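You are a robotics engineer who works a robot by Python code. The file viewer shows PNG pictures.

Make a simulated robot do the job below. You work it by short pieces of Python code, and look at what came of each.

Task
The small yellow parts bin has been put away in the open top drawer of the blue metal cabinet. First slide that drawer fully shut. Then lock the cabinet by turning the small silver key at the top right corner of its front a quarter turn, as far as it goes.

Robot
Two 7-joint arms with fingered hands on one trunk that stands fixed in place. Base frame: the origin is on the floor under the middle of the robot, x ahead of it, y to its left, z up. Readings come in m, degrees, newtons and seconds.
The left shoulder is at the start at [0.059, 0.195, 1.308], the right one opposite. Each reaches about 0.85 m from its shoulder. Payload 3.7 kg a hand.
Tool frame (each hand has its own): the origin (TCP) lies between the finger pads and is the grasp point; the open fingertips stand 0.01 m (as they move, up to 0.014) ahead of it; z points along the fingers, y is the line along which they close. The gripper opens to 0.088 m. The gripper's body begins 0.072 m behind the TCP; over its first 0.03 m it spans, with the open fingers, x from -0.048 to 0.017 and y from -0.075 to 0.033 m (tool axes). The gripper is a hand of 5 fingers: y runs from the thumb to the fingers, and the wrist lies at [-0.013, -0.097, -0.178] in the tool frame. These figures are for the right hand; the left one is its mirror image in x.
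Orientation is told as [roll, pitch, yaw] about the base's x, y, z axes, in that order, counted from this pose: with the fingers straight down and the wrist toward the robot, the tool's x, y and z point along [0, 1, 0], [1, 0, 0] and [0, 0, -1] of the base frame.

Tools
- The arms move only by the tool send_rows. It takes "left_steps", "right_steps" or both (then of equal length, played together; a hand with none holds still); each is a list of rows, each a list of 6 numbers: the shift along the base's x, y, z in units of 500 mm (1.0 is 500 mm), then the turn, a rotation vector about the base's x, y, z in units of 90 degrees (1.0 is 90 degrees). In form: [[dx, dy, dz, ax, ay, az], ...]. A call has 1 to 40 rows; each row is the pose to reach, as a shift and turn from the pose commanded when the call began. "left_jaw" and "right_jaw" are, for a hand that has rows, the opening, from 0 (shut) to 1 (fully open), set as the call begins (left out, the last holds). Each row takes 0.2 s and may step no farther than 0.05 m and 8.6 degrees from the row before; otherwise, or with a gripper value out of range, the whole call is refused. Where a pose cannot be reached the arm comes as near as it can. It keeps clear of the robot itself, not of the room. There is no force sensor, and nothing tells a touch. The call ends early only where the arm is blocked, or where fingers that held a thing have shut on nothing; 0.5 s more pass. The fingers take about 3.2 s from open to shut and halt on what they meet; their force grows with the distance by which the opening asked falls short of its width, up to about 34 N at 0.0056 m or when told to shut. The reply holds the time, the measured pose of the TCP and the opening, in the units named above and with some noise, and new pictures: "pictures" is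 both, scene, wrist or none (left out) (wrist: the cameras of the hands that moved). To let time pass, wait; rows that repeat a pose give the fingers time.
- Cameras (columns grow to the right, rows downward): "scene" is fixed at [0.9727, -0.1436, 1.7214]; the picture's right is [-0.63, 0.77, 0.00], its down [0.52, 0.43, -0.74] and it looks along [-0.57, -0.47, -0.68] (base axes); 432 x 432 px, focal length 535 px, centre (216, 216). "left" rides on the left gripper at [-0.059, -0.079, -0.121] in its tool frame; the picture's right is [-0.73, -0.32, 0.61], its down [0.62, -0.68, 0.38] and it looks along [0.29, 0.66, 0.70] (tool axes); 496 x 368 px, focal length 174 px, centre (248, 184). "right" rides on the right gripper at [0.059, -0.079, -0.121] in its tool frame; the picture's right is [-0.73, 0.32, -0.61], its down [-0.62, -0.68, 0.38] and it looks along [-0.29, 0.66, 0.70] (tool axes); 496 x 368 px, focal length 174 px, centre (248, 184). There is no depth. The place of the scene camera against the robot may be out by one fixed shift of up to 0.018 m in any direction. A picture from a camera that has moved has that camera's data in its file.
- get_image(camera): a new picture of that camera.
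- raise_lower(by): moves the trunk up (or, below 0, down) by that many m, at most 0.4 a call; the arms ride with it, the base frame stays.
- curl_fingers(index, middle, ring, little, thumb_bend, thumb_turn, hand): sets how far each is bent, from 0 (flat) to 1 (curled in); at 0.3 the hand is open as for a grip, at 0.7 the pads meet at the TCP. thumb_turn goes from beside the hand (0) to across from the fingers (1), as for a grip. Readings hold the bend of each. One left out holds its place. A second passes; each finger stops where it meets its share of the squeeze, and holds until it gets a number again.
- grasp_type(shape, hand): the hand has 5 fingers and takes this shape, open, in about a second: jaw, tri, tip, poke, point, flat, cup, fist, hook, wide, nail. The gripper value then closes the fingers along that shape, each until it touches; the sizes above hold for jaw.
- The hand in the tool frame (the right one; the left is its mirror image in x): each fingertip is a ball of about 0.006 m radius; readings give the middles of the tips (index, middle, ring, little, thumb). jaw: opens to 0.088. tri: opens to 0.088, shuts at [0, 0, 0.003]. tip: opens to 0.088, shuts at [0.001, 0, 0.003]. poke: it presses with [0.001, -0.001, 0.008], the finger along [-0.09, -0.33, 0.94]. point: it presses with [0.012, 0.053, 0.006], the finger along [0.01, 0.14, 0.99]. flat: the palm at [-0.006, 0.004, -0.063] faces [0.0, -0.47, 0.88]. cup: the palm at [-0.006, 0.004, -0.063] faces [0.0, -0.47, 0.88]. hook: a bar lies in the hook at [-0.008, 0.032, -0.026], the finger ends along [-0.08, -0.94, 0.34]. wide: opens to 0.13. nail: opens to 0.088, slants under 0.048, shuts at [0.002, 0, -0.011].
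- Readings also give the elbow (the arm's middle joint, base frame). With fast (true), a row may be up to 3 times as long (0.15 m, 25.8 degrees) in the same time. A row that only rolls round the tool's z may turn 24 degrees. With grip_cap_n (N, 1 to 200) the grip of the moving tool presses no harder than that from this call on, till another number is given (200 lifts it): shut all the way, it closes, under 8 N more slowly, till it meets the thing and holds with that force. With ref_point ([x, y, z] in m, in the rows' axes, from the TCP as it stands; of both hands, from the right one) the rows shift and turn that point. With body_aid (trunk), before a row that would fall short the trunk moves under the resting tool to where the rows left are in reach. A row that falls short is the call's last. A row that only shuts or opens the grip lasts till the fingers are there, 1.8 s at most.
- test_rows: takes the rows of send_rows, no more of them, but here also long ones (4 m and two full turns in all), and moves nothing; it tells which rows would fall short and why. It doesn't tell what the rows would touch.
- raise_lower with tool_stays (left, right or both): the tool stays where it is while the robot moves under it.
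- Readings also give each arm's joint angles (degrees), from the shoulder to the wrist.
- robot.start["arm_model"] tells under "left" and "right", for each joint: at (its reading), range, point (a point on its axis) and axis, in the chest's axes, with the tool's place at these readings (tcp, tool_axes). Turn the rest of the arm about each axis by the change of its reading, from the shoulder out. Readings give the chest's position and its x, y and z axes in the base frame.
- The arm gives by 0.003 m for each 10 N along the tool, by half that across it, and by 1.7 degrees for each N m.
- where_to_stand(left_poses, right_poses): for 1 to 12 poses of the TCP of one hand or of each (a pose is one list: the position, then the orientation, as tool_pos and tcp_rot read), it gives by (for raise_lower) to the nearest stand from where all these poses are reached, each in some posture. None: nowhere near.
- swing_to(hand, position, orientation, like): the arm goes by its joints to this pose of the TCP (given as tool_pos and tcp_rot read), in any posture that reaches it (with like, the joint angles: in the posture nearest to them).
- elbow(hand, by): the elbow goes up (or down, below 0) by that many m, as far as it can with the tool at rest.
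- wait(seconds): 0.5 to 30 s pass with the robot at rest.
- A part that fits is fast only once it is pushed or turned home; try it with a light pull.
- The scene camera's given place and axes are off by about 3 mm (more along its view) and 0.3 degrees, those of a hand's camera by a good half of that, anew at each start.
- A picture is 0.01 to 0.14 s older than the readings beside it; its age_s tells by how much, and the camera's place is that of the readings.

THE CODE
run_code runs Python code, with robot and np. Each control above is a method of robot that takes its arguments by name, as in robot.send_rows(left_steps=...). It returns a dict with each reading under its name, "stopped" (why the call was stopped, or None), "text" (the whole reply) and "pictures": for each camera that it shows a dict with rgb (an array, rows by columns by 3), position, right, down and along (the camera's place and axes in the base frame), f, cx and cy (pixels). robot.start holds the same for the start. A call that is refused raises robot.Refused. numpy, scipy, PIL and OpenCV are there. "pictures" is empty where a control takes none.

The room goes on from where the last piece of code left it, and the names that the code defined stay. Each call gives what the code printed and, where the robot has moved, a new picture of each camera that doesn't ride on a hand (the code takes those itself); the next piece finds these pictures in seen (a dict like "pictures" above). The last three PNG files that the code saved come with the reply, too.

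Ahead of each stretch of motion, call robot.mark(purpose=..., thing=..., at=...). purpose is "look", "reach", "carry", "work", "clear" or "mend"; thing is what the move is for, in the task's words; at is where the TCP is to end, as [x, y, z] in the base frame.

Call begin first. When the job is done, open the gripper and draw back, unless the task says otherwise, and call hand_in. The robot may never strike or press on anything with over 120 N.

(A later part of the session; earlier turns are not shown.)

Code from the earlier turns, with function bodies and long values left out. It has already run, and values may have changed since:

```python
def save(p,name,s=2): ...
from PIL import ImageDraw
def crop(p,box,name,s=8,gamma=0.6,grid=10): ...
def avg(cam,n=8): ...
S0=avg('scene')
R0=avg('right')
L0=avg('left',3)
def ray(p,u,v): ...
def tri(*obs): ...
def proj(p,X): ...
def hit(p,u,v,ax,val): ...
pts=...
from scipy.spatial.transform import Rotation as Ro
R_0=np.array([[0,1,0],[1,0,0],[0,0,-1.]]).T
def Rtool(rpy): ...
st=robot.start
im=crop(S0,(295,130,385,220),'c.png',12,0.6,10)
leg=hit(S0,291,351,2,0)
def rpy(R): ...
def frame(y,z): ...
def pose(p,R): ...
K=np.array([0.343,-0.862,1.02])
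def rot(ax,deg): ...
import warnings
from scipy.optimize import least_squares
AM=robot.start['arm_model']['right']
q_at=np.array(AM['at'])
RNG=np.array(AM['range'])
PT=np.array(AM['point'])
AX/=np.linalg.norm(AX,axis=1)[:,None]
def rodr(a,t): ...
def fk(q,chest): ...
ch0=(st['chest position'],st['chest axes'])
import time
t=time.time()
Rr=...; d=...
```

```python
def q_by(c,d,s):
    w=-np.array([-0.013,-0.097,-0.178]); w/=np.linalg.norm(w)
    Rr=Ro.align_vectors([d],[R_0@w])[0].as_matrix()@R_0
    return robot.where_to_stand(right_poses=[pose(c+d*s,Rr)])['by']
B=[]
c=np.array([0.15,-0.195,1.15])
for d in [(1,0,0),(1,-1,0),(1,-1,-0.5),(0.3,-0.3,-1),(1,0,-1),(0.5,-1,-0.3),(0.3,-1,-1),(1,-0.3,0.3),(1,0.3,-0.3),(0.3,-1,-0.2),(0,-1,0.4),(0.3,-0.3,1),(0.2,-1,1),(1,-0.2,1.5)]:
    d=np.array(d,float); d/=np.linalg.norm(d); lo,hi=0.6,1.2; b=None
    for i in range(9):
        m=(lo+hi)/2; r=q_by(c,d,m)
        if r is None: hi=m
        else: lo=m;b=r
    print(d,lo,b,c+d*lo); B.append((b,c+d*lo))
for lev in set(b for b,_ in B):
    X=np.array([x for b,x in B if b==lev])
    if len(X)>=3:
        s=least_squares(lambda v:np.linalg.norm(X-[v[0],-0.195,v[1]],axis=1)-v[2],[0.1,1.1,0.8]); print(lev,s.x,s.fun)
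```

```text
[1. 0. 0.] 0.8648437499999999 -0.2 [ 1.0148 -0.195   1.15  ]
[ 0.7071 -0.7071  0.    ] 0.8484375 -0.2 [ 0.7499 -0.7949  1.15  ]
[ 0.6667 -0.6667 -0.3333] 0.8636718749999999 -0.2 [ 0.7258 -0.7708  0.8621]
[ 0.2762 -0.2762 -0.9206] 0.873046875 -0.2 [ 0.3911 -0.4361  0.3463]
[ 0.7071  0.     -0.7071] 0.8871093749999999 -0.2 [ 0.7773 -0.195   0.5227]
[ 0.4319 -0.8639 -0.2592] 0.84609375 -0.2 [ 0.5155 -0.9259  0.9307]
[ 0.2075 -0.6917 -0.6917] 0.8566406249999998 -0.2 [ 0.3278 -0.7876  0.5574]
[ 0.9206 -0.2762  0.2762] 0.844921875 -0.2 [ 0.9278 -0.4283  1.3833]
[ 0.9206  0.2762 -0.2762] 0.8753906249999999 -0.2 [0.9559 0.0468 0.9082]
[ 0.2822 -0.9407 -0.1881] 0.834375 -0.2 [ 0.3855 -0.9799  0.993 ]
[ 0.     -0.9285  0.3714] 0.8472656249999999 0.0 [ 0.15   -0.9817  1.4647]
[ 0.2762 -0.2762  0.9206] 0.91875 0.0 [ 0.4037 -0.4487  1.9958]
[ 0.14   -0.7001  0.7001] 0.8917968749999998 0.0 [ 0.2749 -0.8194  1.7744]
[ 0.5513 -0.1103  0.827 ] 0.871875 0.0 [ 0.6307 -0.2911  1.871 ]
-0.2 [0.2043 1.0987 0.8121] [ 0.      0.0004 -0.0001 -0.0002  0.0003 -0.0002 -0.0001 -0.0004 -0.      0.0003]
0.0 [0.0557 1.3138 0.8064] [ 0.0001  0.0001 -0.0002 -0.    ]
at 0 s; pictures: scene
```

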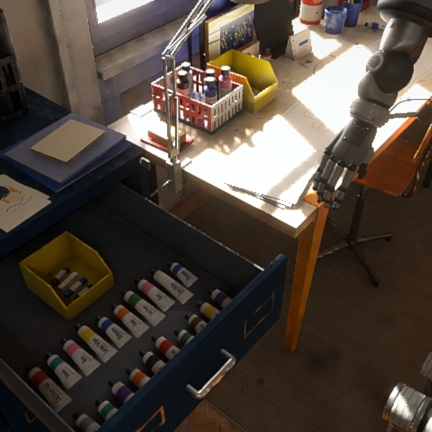

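```python
from scipy.spatial.transform import Slerp
def jac(q,ch):
    R=np.array(ch[1]).T.copy(); t=np.array(ch[0],float); P_=[];A_=[]
    for i in range(7):
        P_.append(R@PT[i]+t);A_.append(R@AX[i])
        Ri=rodr(AX[i],np.radians(q[i]-q_at[i])); t=t+R@(PT[i]-Ri@PT[i]); R=R@Ri
    p=R@np.array(AM['tcp'])+t
    return p,R@np.array(AM['tool_axes']).T,np.array([np.r_[np.cross(a,p-c),a] for a,c in zip(A_,P_)]).T
def ik(q,p,R,ch,it=30):
    q=np.array(q,float)
    for k in range(it):
        p0,R0_,J=jac(q,ch); e=np.r_[p-p0,Ro.from_matrix(R@R0_.T).as_rotvec()]
        if np.linalg.norm(e)<1e-4: break
        W=np.ones(7)
        for _ in range(3):
            Jw=J*W; dq=np.degrees(W*(Jw.T@np.linalg.solve(Jw@Jw.T+1e-4*np.eye(6),e)))
            bad=((q+dq>RNG[:,1]-1)&(dq>0))|((q+dq<RNG[:,0]+1)&(dq<0))
            if not bad.any(): break
            W[bad]=0
        q=np.clip(q+dq,RNG[:,0],RNG[:,1])
    return q,np.linalg.norm(e)
def chest_at(s,pitch):
    Rc=rot([0,1,0],1.76+s*pitch); sh=np.array([0.06,0,1.308])*(1-s)+s*np.array([0.205,0,1.10])
    return (sh-Rc@[0.02,0,0],Rc.T)
def interp(p0,R0_,p1,R1,n):
    sl=Slerp([0,1],Ro.from_matrix([R0_,R1]))
    return [(np.array(p0)+(np.array(p1)-p0)*s,sl(s).as_matrix()) for s in np.arange(1,n+1)/n]
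def rows_from(p0,R0_,path):
    return [[float(v) for v in np.r_[(p-p0)/0.5,np.degrees(Ro.from_matrix(R@R0_.T).as_rotvec())/90]] for p,R in path]
p_s=np.array(st['right_tool_pos']);R_s=Rtool([0,0,0])
def sim(Rp,pp,Rk,pitch=20,verbose=True):
    q=np.array(st['right_joint angles'])
    def show(n,q,e,ch): 
        pts=fk(q,ch)[2]; print('  ',n,q.round(0),'e%.3f'%e,'elbow',pts[3].round(2),'wrist',pts[5].round(2))
    for p,R in interp(p_s,R_s,pp+[0,0,0.2],Rp,20): q,e=ik(q,p,R,ch0)
    show('pre',q,e,ch0)
    for s in np.arange(1,11)/10: ch=chest_at(s,pitch); q,e=ik(q,pp+[0,0,0.2*(1-s)],Rp,ch)
    show('low',q,e,ch)
    for i,(p,R) in enumerate(interp(pp,Rp,pp+[0,-0.44,0],Rp,21)):
        q,e=ik(q,p,R,ch)
        if i%7==6: show('push',q,e,ch)
    for p,R in interp(p,R,K+[0,0.06,0],Rk,20)+[(K,Rk)]: q,e=ik(q,p,R,ch)
    show('key',q,e,ch); qk=q
    for sg in (1,-1):
        q=qk
        for a in range(5,95,5): q,e=ik(q,K,rot([0,-1,0],sg*a)@Rk,ch)
        show('turn%+d'%sg,q,e,ch)
RkA=frame([1,0,0],[0,-1,0]);RkB=frame([-1,0,0],[0,-1,0])
print('A side');sim(RkA,np.array([0.6,-0.41,0.96]),RkA)
print('A side tilt');sim(frame([1,0,0],[0,-1,-0.3]),np.array([0.6,-0.41,0.96]),RkA)
print('palm down');sim(frame([0,-0.8,0.6],[0,-0.6,-0.8]),np.array([0.6,-0.39,0.93]),RkA)
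print('palm down 45');sim(frame([0.7,-0.5,0.7],[-0.2,-0.85,-0.4]),np.array([0.6,-0.41,0.95]),RkA)
print('handshake');sim(frame([-0.8,-0.6,0],[0.6,-0.8,0]),np.array([0.6,-0.41,0.96]),RkB)
r=robot.test_rows(right_steps=rows_from(p_s,R_s,interp(p_s,R_s,[0.6,-0.41,1.16],RkA,14))); print(r)
```

```text
A side
   pre [-63. 144.  29. 101.  24. -97.  47.] e0.018 elbow [ 0.32 -0.38  1.4 ] wrist [ 0.49 -0.24  1.19]
   low [ -33.  142.   16.  130.   26. -112.   63.] e0.000 elbow [ 0.44 -0.39  1.23] wrist [ 0.5  -0.23  0.97]
   push [-20. 131.  -8. 120.   9. -91.  62.] e0.000 elbow [ 0.37 -0.45  1.24] wrist [ 0.5  -0.38  0.97]
   push [-15. 124. -21.  99.  -2. -68.  67.] e0.000 elbow [ 0.33 -0.48  1.23] wrist [ 0.5  -0.53  0.97]
   push [-30. 115. -12.  63. -14. -44.  78.] e0.000 elbow [ 0.33 -0.5   1.16] wrist [ 0.5  -0.67  0.97]
   key [ 14. 125. -81.  90. -37. -61. 111.] e0.000 elbow [ 0.23 -0.48  1.27] wrist [ 0.25 -0.68  1.03]
   turn+1 [ 45. 104. -82.  78. -17. -97. 151.] e0.000 elbow [ 0.19 -0.53  1.15] wrist [ 0.33 -0.68  0.92]
   turn-1 [-19. 142. -72.  85. -63.  -6.  95.] e0.000 elbow [ 0.37 -0.42  1.28] wrist [ 0.36 -0.68  1.12]
A side tilt
   pre [-58. 144.  29. 101.  35. -84.  53.] e0.000 elbow [ 0.31 -0.38  1.42] wrist [ 0.5  -0.24  1.22]
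   low [ -27.  128.   23.  133.   27. -103.   57.] e0.000 elbow [ 0.39 -0.45  1.22] wrist [ 0.5  -0.24  1.02]
   push [  0. 110.  -6. 122.  11. -79.  42.] e0.000 elbow [ 0.27 -0.51  1.19] wrist [ 0.5  -0.39  1.02]
   push [ 13. 110. -25.  99.   6. -52.  45.] e0.000 elbow [ 0.25 -0.51  1.19] wrist [ 0.5  -0.54  1.02]
   push [-12. 101.   2.  63.   3. -24.  40.] e0.000 elbow [ 0.27 -0.52  1.14] wrist [ 0.5  -0.68  1.02]
   key [ 48. 124. -89.  90. -46. -48.  92.] e0.000 elbow [ 0.14 -0.49  1.24] wrist [ 0.25 -0.68  1.03]
   turn+1 [  81.  104. -106.   78.  -28.  -93.  143.] e0.000 elbow [ 0.15 -0.52  1.12] wrist [ 0.33 -0.68  0.92]
   turn-1 [-15. 141. -71.  85. -34.  -3.  61.] e0.000 elbow [ 0.36 -0.43  1.29] wrist [ 0.36 -0.68  1.12]
palm down
   pre [ 103.   32. -128.   78.   53. -113.  131.] e0.000 elbow [ 0.35 -0.35  1.35] wrist [ 0.59 -0.21  1.21]
   low [ 138.   38. -144.  108.   65. -114.  152.] e0.038 elbow [ 0.46 -0.39  1.2 ] wrist [ 0.62 -0.21  1.  ]
   push [ 142.   65. -144.  109.   38. -112.  130.] e0.000 elbow [ 0.35 -0.49  1.16] wrist [ 0.59 -0.35  1.01]
   push [ 144.   75. -146.   90.   27.  -91.  115.] e0.000 elbow [ 0.3  -0.51  1.13] wrist [ 0.59 -0.5   1.01]
   push [ 132.   69. -145.   54.   35.  -61.  108.] e0.000 elbow [ 0.34 -0.5   1.12] wrist [ 0.59 -0.65  1.01]
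   key [ 122.  129. -103.   90.  -23.  -16.   17.] e0.000 elbow [ 0.02 -0.47  1.06] wrist [ 0.25 -0.68  1.03]
   turn+1 [ 169.  130. -128.   78.  -78.  -56.  115.] e0.000 elbow [ 0.11 -0.46  0.92] wrist [ 0.33 -0.68  0.92]
   turn-1 [-11. 140. -69.  85.  27.  -3.  -3.] e0.000 elbow [ 0.34 -0.43  1.29] wrist [ 0.36 -0.68  1.12]
palm down 45
   pre [  52.   33.  -49.   81.  -42. -110.   38.] e0.000 elbow [ 0.3  -0.36  1.14] wrist [ 0.57 -0.21  1.17]
   low [  44.   36.  -26.  117.  -59. -114.   19.] e0.000 elbow [ 0.34 -0.38  0.85] wrist [ 0.57 -0.21  0.97]
   push [ 34.  50.  -9. 110. -42. -98.  30.] e0.000 elbow [ 0.28 -0.45  0.89] wrist [ 0.57 -0.36  0.97]
   push [ 31.  58.   1.  91. -32. -77.  39.] e0.000 elbow [ 0.26 -0.48  0.93] wrist [ 0.57 -0.5   0.97]
   push [ 49.  61.  -5.  55. -36. -49.  46.] e0.000 elbow [ 0.31 -0.48  0.97] wrist [ 0.57 -0.65  0.97]
   key [-52.  50.  77.  90. -12. -15.   2.] e0.000 elbow [ 0.02 -0.47  1.04] wrist [ 0.25 -0.68  1.03]
   turn+1 [ 46.  29.  82.  78. -22.  18.   1.] e0.000 elbow [ 0.32 -0.38  0.85] wrist [ 0.33 -0.68  0.92]
   turn-1 [ -65.   67.   91.   85.   40.  -71. -111.] e0.000 elbow [ 0.1  -0.51  1.09] wrist [ 0.36 -0.68  1.12]
handshake
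   pre [  44.   24.  -32.   78.  -57. -113.  164.] e0.000 elbow [ 0.29 -0.32  1.09] wrist [ 0.57 -0.21  1.15]
   low [  38.   24.  -16.  115.  -73. -114.  146.] e0.000 elbow [ 0.32 -0.32  0.81] wrist [ 0.57 -0.21  0.95]
   push [ 32.  36.   1. 107. -56. -99. 155.] e0.000 elbow [ 0.28 -0.39  0.84] wrist [ 0.57 -0.36  0.95]
   push [ 33.  45.  11.  88. -45. -81. 163.] e0.000 elbow [ 0.28 -0.43  0.88] wrist [ 0.57 -0.5   0.95]
   push [ 51.  50.  12.  51. -50. -54. 171.] e0.000 elbow [ 0.33 -0.45  0.93] wrist [ 0.57 -0.65  0.95]
   key [ 24.  53.  43.  73. -51. -85. 158.] e0.000 elbow [ 0.23 -0.47  0.92] wrist [ 0.44 -0.68  1.01]
   turn+1 [ 69.  40.  70.  85. -34. -76. 171.] e0.000 elbow [ 0.39 -0.43  0.95] wrist [ 0.36 -0.68  1.12]
   turn-1 [-24.  56.  49.  78. -67. -67. 119.] e0.000 elbow [ 0.1  -0.48  0.97] wrist [ 0.33 -0.68  0.92]
{'stopped': None, 'text': 'every row is in reach\nright fingertips at the last pose, as now bent (base frame): [[0.649, -0.412, 1.155], [0.65, -0.413, 1.169], [0.65, -0.411, 1.183], [0.648, -0.395, 1.196], [0.55, -0.411, 1.16]]', 'every row is in reach': '', 'right fingertips at the last pose, as now bent (base frame)': [[0.649, -0.412, 1.155], [0.65, -0.413, 1.169], [0.65, -0.411, 1.183], [0.648, -0.395, 1.196], [0.55, -0.411, 1.16]], 'pictures': {}}
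at 0 s; pictures: scene
```

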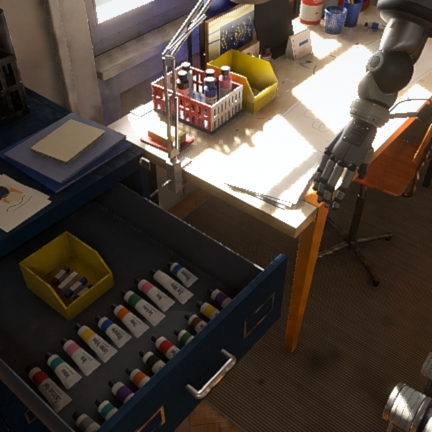

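```python
def ease(n):
    t=np.arange(1,n+1)/n; return 0.5*t+0.5*(1-np.cos(np.pi*t))/2
def line(p0,R0_,p1,R1,n):
    sl=Slerp([0,1],Ro.from_matrix([R0_,R1]))
    return [(np.array(p0)+(np.array(p1)-p0)*s,sl(min(s,1)).as_matrix()) for s in ease(n)]
cmd={'p':p_s.copy(),'R':R_s.copy()}
def brief(r):
    for k in ['stopped','clock','right_tool_pos','right_tcp_rot','right_width','right_bend','right_fingertips','right_joint angles','right_elbow','chest position']: print(k,r.get(k))
def go(path,**kw):
    r=robot.send_rows(right_steps=rows_from(cmd['p'],cmd['R'],path),**kw)
    cmd['p'],cmd['R']=np.array(path[-1][0]),path[-1][1]
    brief(r); print('cmd',cmd['p'],rpy(cmd['R'])); return r
Rp=frame([1,0,0],[0,-1,-0.3])
pre=np.array([0.6,-0.435,1.155])
path=line(cmd['p'],cmd['R'],pre,Rp,12)
t=robot.test_rows(right_steps=rows_from(cmd['p'],cmd['R'],path)); print(t['text'])
if 'every row is in reach' in t['text']:
    robot.mark(purpose='reach',thing='open top drawer of the blue metal cabinet',at=[0.6,-0.435,0.955])
    r=go(path,right_jaw=0.45)
    print(r['text'])
    S1=avg('scene');R1=avg('right')
    crop(S1,(0,0,432,432),'a.png',3,0.6,20); crop(R1,(0,0,496,368),'b.png',2,0.7,20)
```

```text
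every row is in reach
right fingertips at the last pose, as now bent (base frame): [[0.649, -0.436, 1.15], [0.65, -0.441, 1.163], [0.65, -0.442, 1.177], [0.648, -0.431, 1.194], [0.55, -0.436, 1.155]]
stopped None
clock 2.9
right_tool_pos [0.6002, -0.4328, 1.1564]
right_tcp_rot [-73.3, 0.1, 0.0]
right_width 0.0391
right_bend [0.52, 0.52, 0.52, 0.52, 0.52, 1.0]
right_fingertips [[0.0051, 0.0248, 0.0041], [-0.0092, 0.026, 0.0033], [-0.0225, 0.0277, 0.0003], [-0.037, 0.0286, -0.0105], [0.0002, -0.0264, 0.0018]]
right_joint angles [-58.6, 140.7, 28.6, 99.8, 32.4, -82.0, 51.5]
right_elbow [0.3033, -0.3971, 1.4148]
chest position [0.0398, 0.0001, 1.3091]
cmd [ 0.6   -0.435  1.155] [-73.3008   0.       0.    ]
clock: 2.9
left_tool_pos: [0.5979, -0.0147, 1.1641]
left_tcp_rot: [0.0, 0.0, -0.1]
left_width: 0.0873
left_shape: jaw
left_bend: [0.3, 0.3, 0.3, 0.3, 0.3, 0.97]
left_fingertips: [[-0.0056, 0.0491, 0.0021], [0.0086, 0.0504, 0.002], [0.0232, 0.0494, 0.0003], [0.0358, 0.0479, -0.016], [0.0002, -0.0506, 0.0013]]
left_joint angles: [78.8, 17.0, -67.3, 92.9, 43.0, -94.6, 64.0]
left_elbow: [0.3804, 0.265, 1.2461]
right_tool_pos: [0.6002, -0.4328, 1.1564]
right_tcp_rot: [-73.3, 0.1, 0.0]
right_width: 0.0391
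right_shape: jaw
right_bend: [0.52, 0.52, 0.52, 0.52, 0.52, 1.0]
right_fingertips: [[0.0051, 0.0248, 0.0041], [-0.0092, 0.026, 0.0033], [-0.0225, 0.0277, 0.0003], [-0.037, 0.0286, -0.0105], [0.0002, -0.0264, 0.0018]]
right_joint angles: [-58.6, 140.7, 28.6, 99.8, 32.4, -82.0, 51.5]
right_elbow: [0.3033, -0.3971, 1.4148]
right joints allow a turn about the tool's z of: [30.0, -90.0]
trunk travel left (down, up): [-0.325, 0.091]
chest position: [0.0398, 0.0001, 1.3091]
chest axes: [[0.9995, 0.0, -0.0303], [0.0, 1.0, -0.0001], [0.0303, 0.0001, 0.9995]]
at 3 s; pictures: scene, a.png, b.png
```

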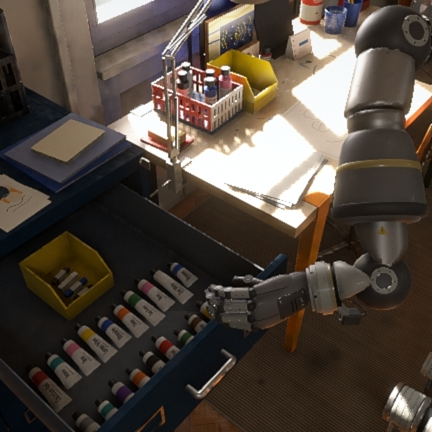

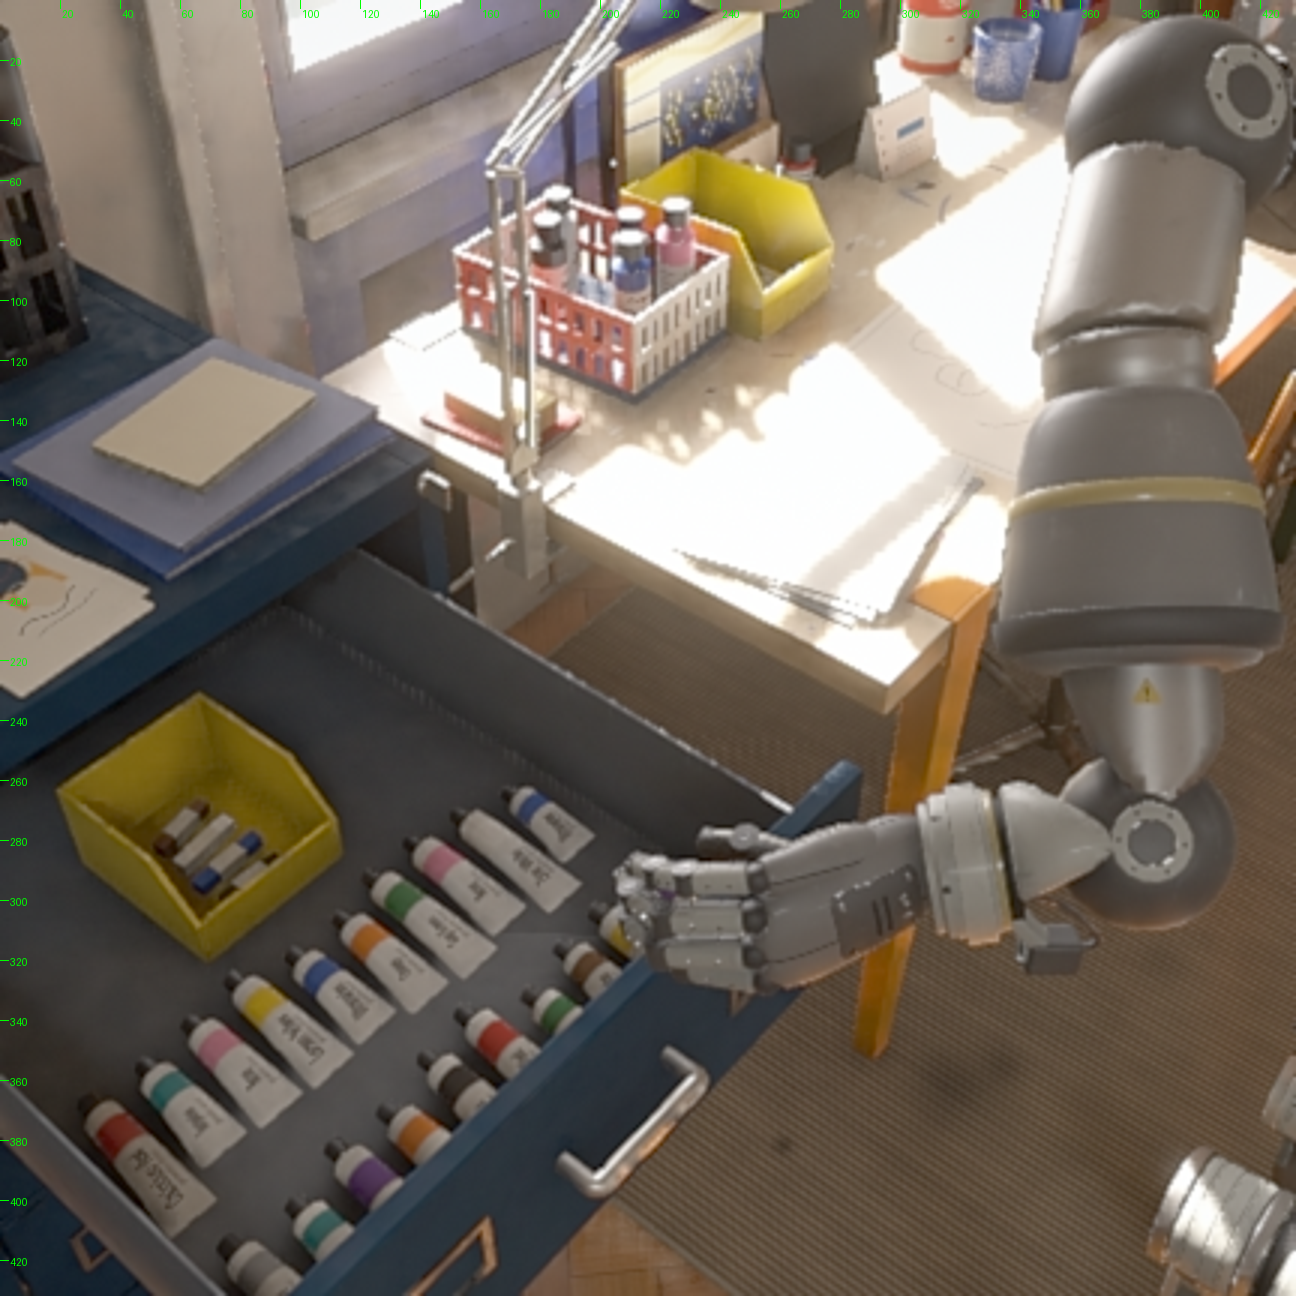

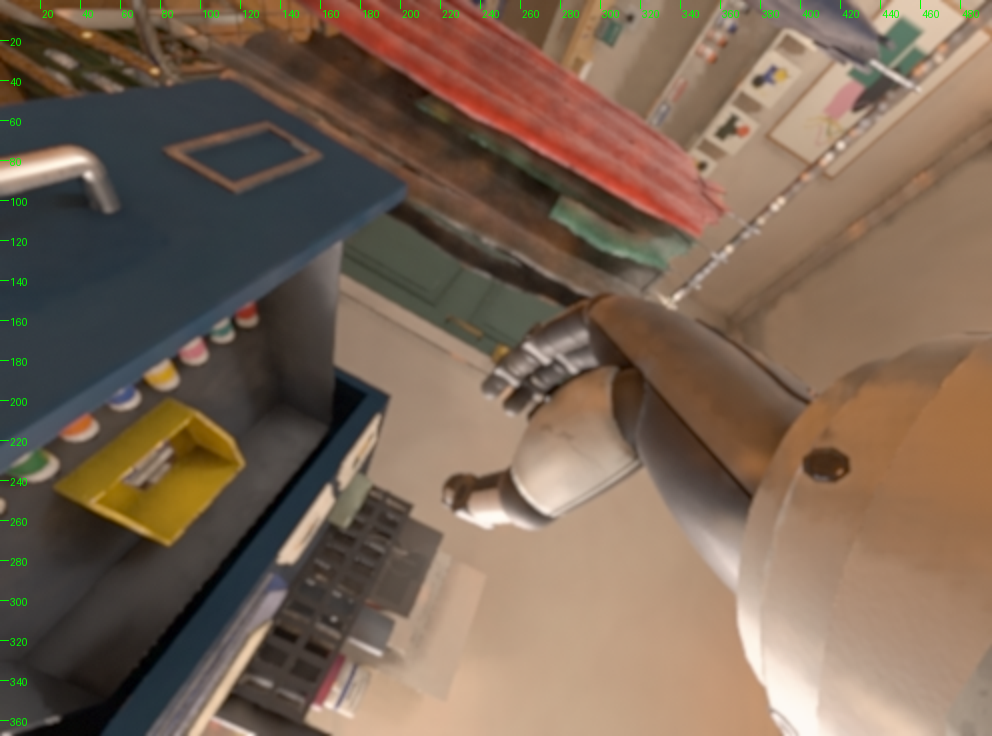

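```python
r1=r
ch1=(r['chest position'],r['chest axes'])
pf,Rf,ptsf=fk(r['right_joint angles'],ch1)
wr=np.array(r['right_tool_pos'])+Rtool(r['right_tcp_rot'])@[-0.013,-0.097,-0.178]
print(ptsf[5],wr,proj(S1,wr))
crop(R1,(0,20,220,290),'a.png',5,0.6,20)
crop(S1,(290,230,432,340),'b.png',8,0.6,10)
crop(S0,(0,220,130,330),'c.png',9,0.6,10)
```

```text
[ 0.5041 -0.2661  1.2203] [ 0.5033 -0.266   1.2202] [379.7749 274.4294]
at 3 s; pictures: a.png, b.png, c.png
```

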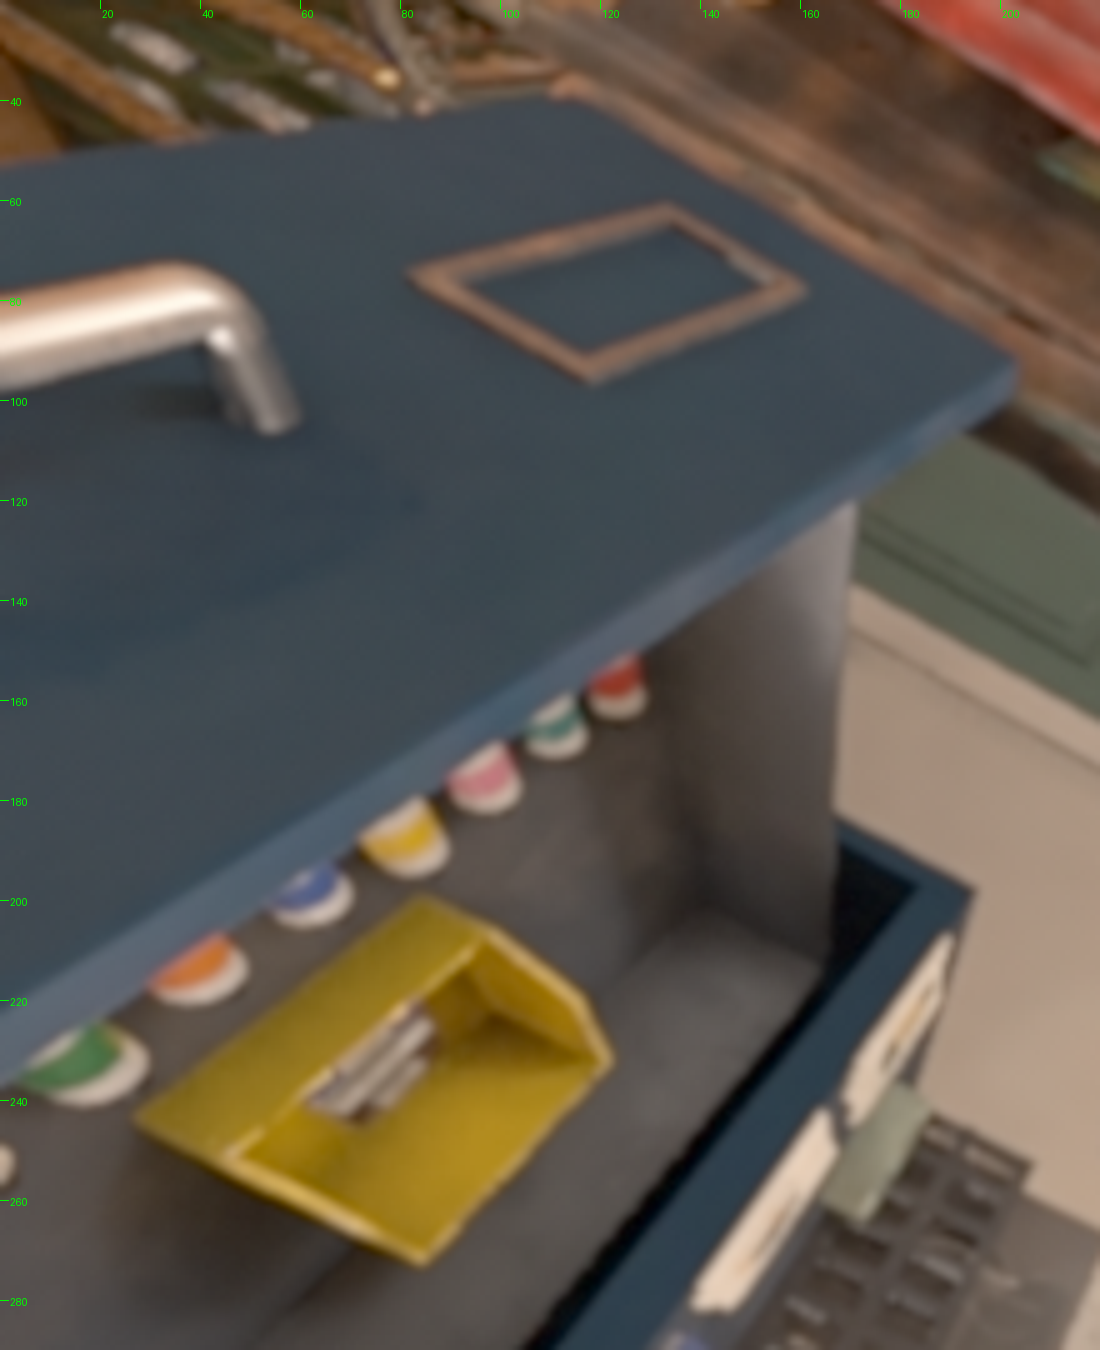

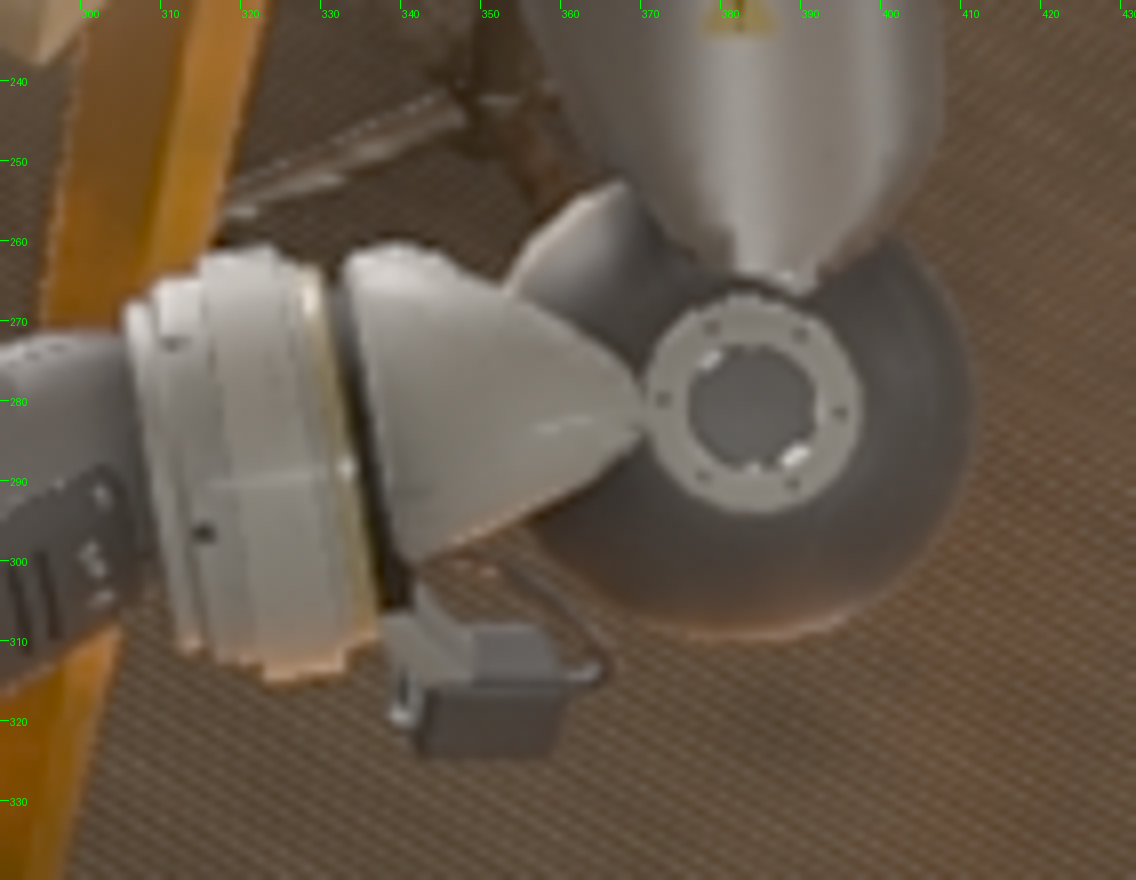

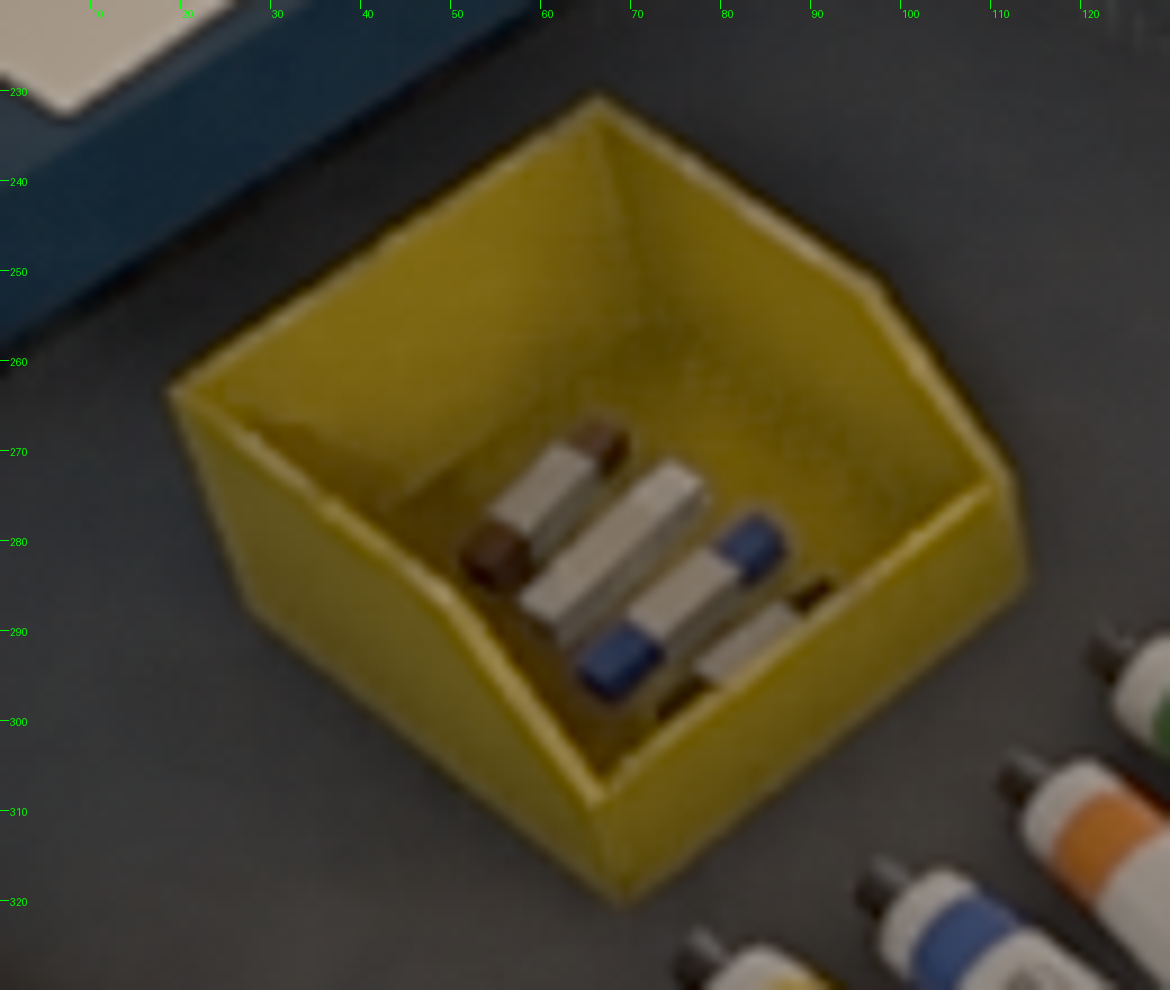

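```python
V={'S':S0,'R0':R0,'R1':R1,'L0':L0}
OBS={'TR':[('S',286.5,256.5),('R0',229,224.5)],
'BR':[('S',279.5,318),('R0',196,238)],
'TL':[('R0',284.5,116.5),('R1',203,93)],
'BL':[('L0',448,61.5),('R1',113,38)],
'hR':[('S',233,360),('R0',236.5,168.5)],
'hL':[('S',198.5,396),('R0',247,151.5),('R1',42,80)],
'hRb':[('S',222.5,351),('R0',242,175)],
'hLb':[('S',187.5,386),('R0',253,157),('R1',55,103.5)],
'lab1TR':[('S',274.7,291.3),('R0',224.5,213.5)],
'lab1TL':[('S',244.5,321),('R0',240.5,184.5)],
'lab1BR':[('S',273.3,309),('R0',214,218)],
'lab2TR':[('S',163,405.3),('R1',118.5,96.7)],
'lab2BL':[('L0',472.8,37.8),('R1',134,60.5)],
'lab2TL':[('L0',481.5,8.6),('R1',162,77.7)],
'lab2BR':[('S',165.6,420.5),('R1',80.5,74.7)],
'binBR':[('S',66.5,230),('R0',334,262.5),('R1',85,273.3)],
'binBL':[('S',18.3,263),('R1',122.6,231.6)],
'binFRb':[('S',114.3,284.3),('R1',26.5,243.5)],
'binFLb':[('S',69,320.8),('R1',84,198.5)],
'binFLt':[('S',66.3,308.3),('R1',97,207.3)],
'binFRt':[('S',111,273),('R1',45.5,251.5)],
}
KNOWN=[(wr,(382.3,280.6))]
for t,uv in zip(st['right_fingertips'],[(335,206),(327.5,203.5),(320,198.8),(315.5,187),(361.7,175.7)]): KNOWN.append((p_s+Rr_@t if False else p_s+Rtool(st['right_tcp_rot'])@t,uv))
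def adj(p,dx):
    A=np.array([p['right'],p['down'],p['along']]).T; q=dict(p)
    q['position']=p['position']+A@dx[:3]; A=A@Ro.from_rotvec(dx[3:]).as_matrix()
    q['right'],q['down'],q['along']=A.T; return q
def BA(extra=None):
    names=list(OBS); X0=np.array([tri(*[(V[c],u,v) for c,u,v in OBS[n]])[0] for n in names])
    def f(x):
        D={'S':x[:6],'R':x[6:12],'L':x[12:18]}; C={k:adj(v,D[k[0]]) for k,v in V.items()}; X=dict(zip(names,x[18:].reshape(-1,3))); res=[]
        for n in names:
            for c,u,v in OBS[n]: res+=list((proj(C[c],X[n])-[u,v])/0.6)
        for i,(p,uv) in enumerate(KNOWN): res+=list((proj(C['S'],p)-uv)/(0.5 if i==0 else 1.2))
        res+=list(x[:3]/0.011)+list(x[3:6]/0.005)+list(x[6:9]/0.002)+list(x[9:12]/0.003)+list(x[12:15]/0.002)+list(x[15:18]/0.003)
        return np.array(res)
    s=least_squares(f,np.r_[np.zeros(18),X0.ravel()],loss='soft_l1')
    print('rms',np.sqrt(np.mean(s.fun**2)),s.x[:18].reshape(3,6))
    X=dict(zip(names,s.x[18:].reshape(-1,3)))
    for n in names: print(n,X[n])
    return s.x[:6],s.x[6:12],X
dS,dR,X=BA()
Sa=adj(S0,dS);R0a=adj(R0,dR);R1a=adj(R1,dR)
print('cab bottom corner',hit(R0a,195,297,2,0))
for y in (-0.87,-0.88,-0.89):
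    print(y,'cab top right',hit(Sa,144,151.7,1,y),'opening TR',hit(Sa,139.6,168.7,1,y),hit(R0a,356,317,1,y),'top left',hit(R1a,195,197.6,1,y),'opening TL',hit(R1a,184,197,1,y),'side edge',hit(R0a,350,327,1,y))
print(tri((Sa,139.6,168.7),(R0a,356,317)))
print('key',tri((Sa,149.5,170),(R0a,353.5,317.3)),tri((Sa,149.5,161.5),(R0a,362,318)))
```

```text
rms 0.7127650089865456 [[-0.     -0.0071  0.0107 -0.0013  0.001   0.0011]
 [-0.0015  0.0008  0.0005  0.0008 -0.0013  0.0001]
 [-0.     -0.0005 -0.0011  0.0005  0.001  -0.0002]]
TR [ 0.3562 -0.4782  0.9959]
BR [ 0.3611 -0.476   0.8191]
TL [ 0.8205 -0.4829  1.0051]
BL [ 0.8395 -0.4913  0.8059]
hR [ 0.5507 -0.4512  0.9179]
hL [ 0.6388 -0.4531  0.9178]
hRb [ 0.5474 -0.4766  0.9165]
hLb [ 0.638  -0.4779  0.9202]
lab1TR [ 0.3974 -0.4731  0.9408]
lab1TL [ 0.4898 -0.474   0.9451]
lab1BR [ 0.3991 -0.4711  0.8911]
lab2TR [ 0.6961 -0.4762  0.9459]
lab2BL [ 0.8021 -0.4858  0.8798]
lab2TL [ 0.8045 -0.4886  0.9318]
lab2BR [ 0.695  -0.4756  0.8933]
binBR [ 0.5205 -0.9337  0.9114]
binBL [ 0.646  -0.9323  0.9105]
binFRb [ 0.5225 -0.7945  0.8337]
binFLb [ 0.6454 -0.7951  0.8328]
binFLt [ 0.6421 -0.7967  0.8699]
binFRt [ 0.5241 -0.7958  0.8711]
cab bottom corner [ 0.3333 -0.8888  0.    ]
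-0.87 cab top right [ 0.3302 -0.87    1.0414] opening TR [ 0.3483 -0.87    1.006 ] [ 0.3471 -0.87    1.0089] top left [ 0.8356 -0.87    1.0408] opening TL [ 0.8171 -0.87    1.0082] side edge [ 0.3249 -0.87    0.9933]
-0.88 cab top right [ 0.3214 -0.88    1.0319] opening TR [ 0.3398 -0.88    0.9961] [ 0.3498 -0.88    1.0038] top left [ 0.8412 -0.88    1.0391] opening TL [ 0.8223 -0.88    1.0059] side edge [ 0.3272 -0.88    0.9879]
-0.89 cab top right [ 0.3126 -0.89    1.0225] opening TR [ 0.3312 -0.89    0.9862] [ 0.3526 -0.89    0.9988] top left [ 0.8467 -0.89    1.0374] opening TL [ 0.8275 -0.89    1.0037] side edge [ 0.3295 -0.89    0.9826]
(array([ 0.3479, -0.8706,  1.0071]), [array([-0.0005, -0.0007,  0.0011]), array([ 0.0005,  0.0007, -0.0011])])
key (array([ 0.3407, -0.8473,  1.012 ]), [array([-0.0008, -0.0012,  0.0019]), array([ 0.0008,  0.0012, -0.0019])]) (array([ 0.3402, -0.8447,  1.0337]), [array([-0.0003, -0.0004,  0.0006]), array([ 0.0003,  0.0004, -0.0006])])
at 3 s; pictures: none, as the robot has not moved
```

```python
robot.mark(purpose='reach',thing='open top drawer of the blue metal cabinet',at=[0.6,-0.435,0.955])
r=robot.raise_lower(by=-0.2); print(r['text']); r2=r
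S2=avg('scene');R2=avg('right');L2=avg('left',3)
crop(S2,(0,0,432,432),'a.png',3,0.6,20); crop(R2,(0,0,496,368),'b.png',2,0.7,20); crop(L2,(0,0,496,368),'c.png',2,0.7,20)
```

```text
clock: 5.9
left_tool_pos: [0.5957, -0.0154, 0.9657]
left_tcp_rot: [0.3, -0.3, 0.1]
left_width: 0.0873
left_shape: jaw
left_bend: [0.3, 0.3, 0.3, 0.3, 0.3, 0.97]
left_fingertips: [[-0.0056, 0.0491, 0.0021], [0.0086, 0.0504, 0.002], [0.0232, 0.0494, 0.0003], [0.0358, 0.0479, -0.016], [0.0002, -0.0506, 0.0013]]
left_joint angles: [104.1, 19.1, -64.8, 123.2, 44.9, -115.4, 81.4]
left_elbow: [0.5135, 0.2784, 1.0138]
right_tool_pos: [0.5997, -0.4346, 0.9579]
right_tcp_rot: [-73.4, 0.0, 0.1]
right_width: 0.0391
right_shape: jaw
right_bend: [0.52, 0.52, 0.52, 0.52, 0.52, 1.0]
right_fingertips: [[0.0051, 0.0248, 0.0041], [-0.0092, 0.026, 0.0033], [-0.0225, 0.0277, 0.0003], [-0.037, 0.0286, -0.0105], [0.0002, -0.0264, 0.0018]]
right_joint angles: [-19.4, 118.7, 26.3, 131.5, 19.2, -101.5, 47.9]
right_elbow: [0.3546, -0.4806, 1.1885]
trunk travel left (down, up): [-0.125, 0.291]
chest position: [0.1868, 0.0001, 1.109]
chest axes: [[0.8535, -0.0001, -0.5211], [0.0, 1.0, 0.0], [0.5211, 0.0, 0.8535]]
at 6 s; pictures: scene, a.png, b.png, c.png
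```

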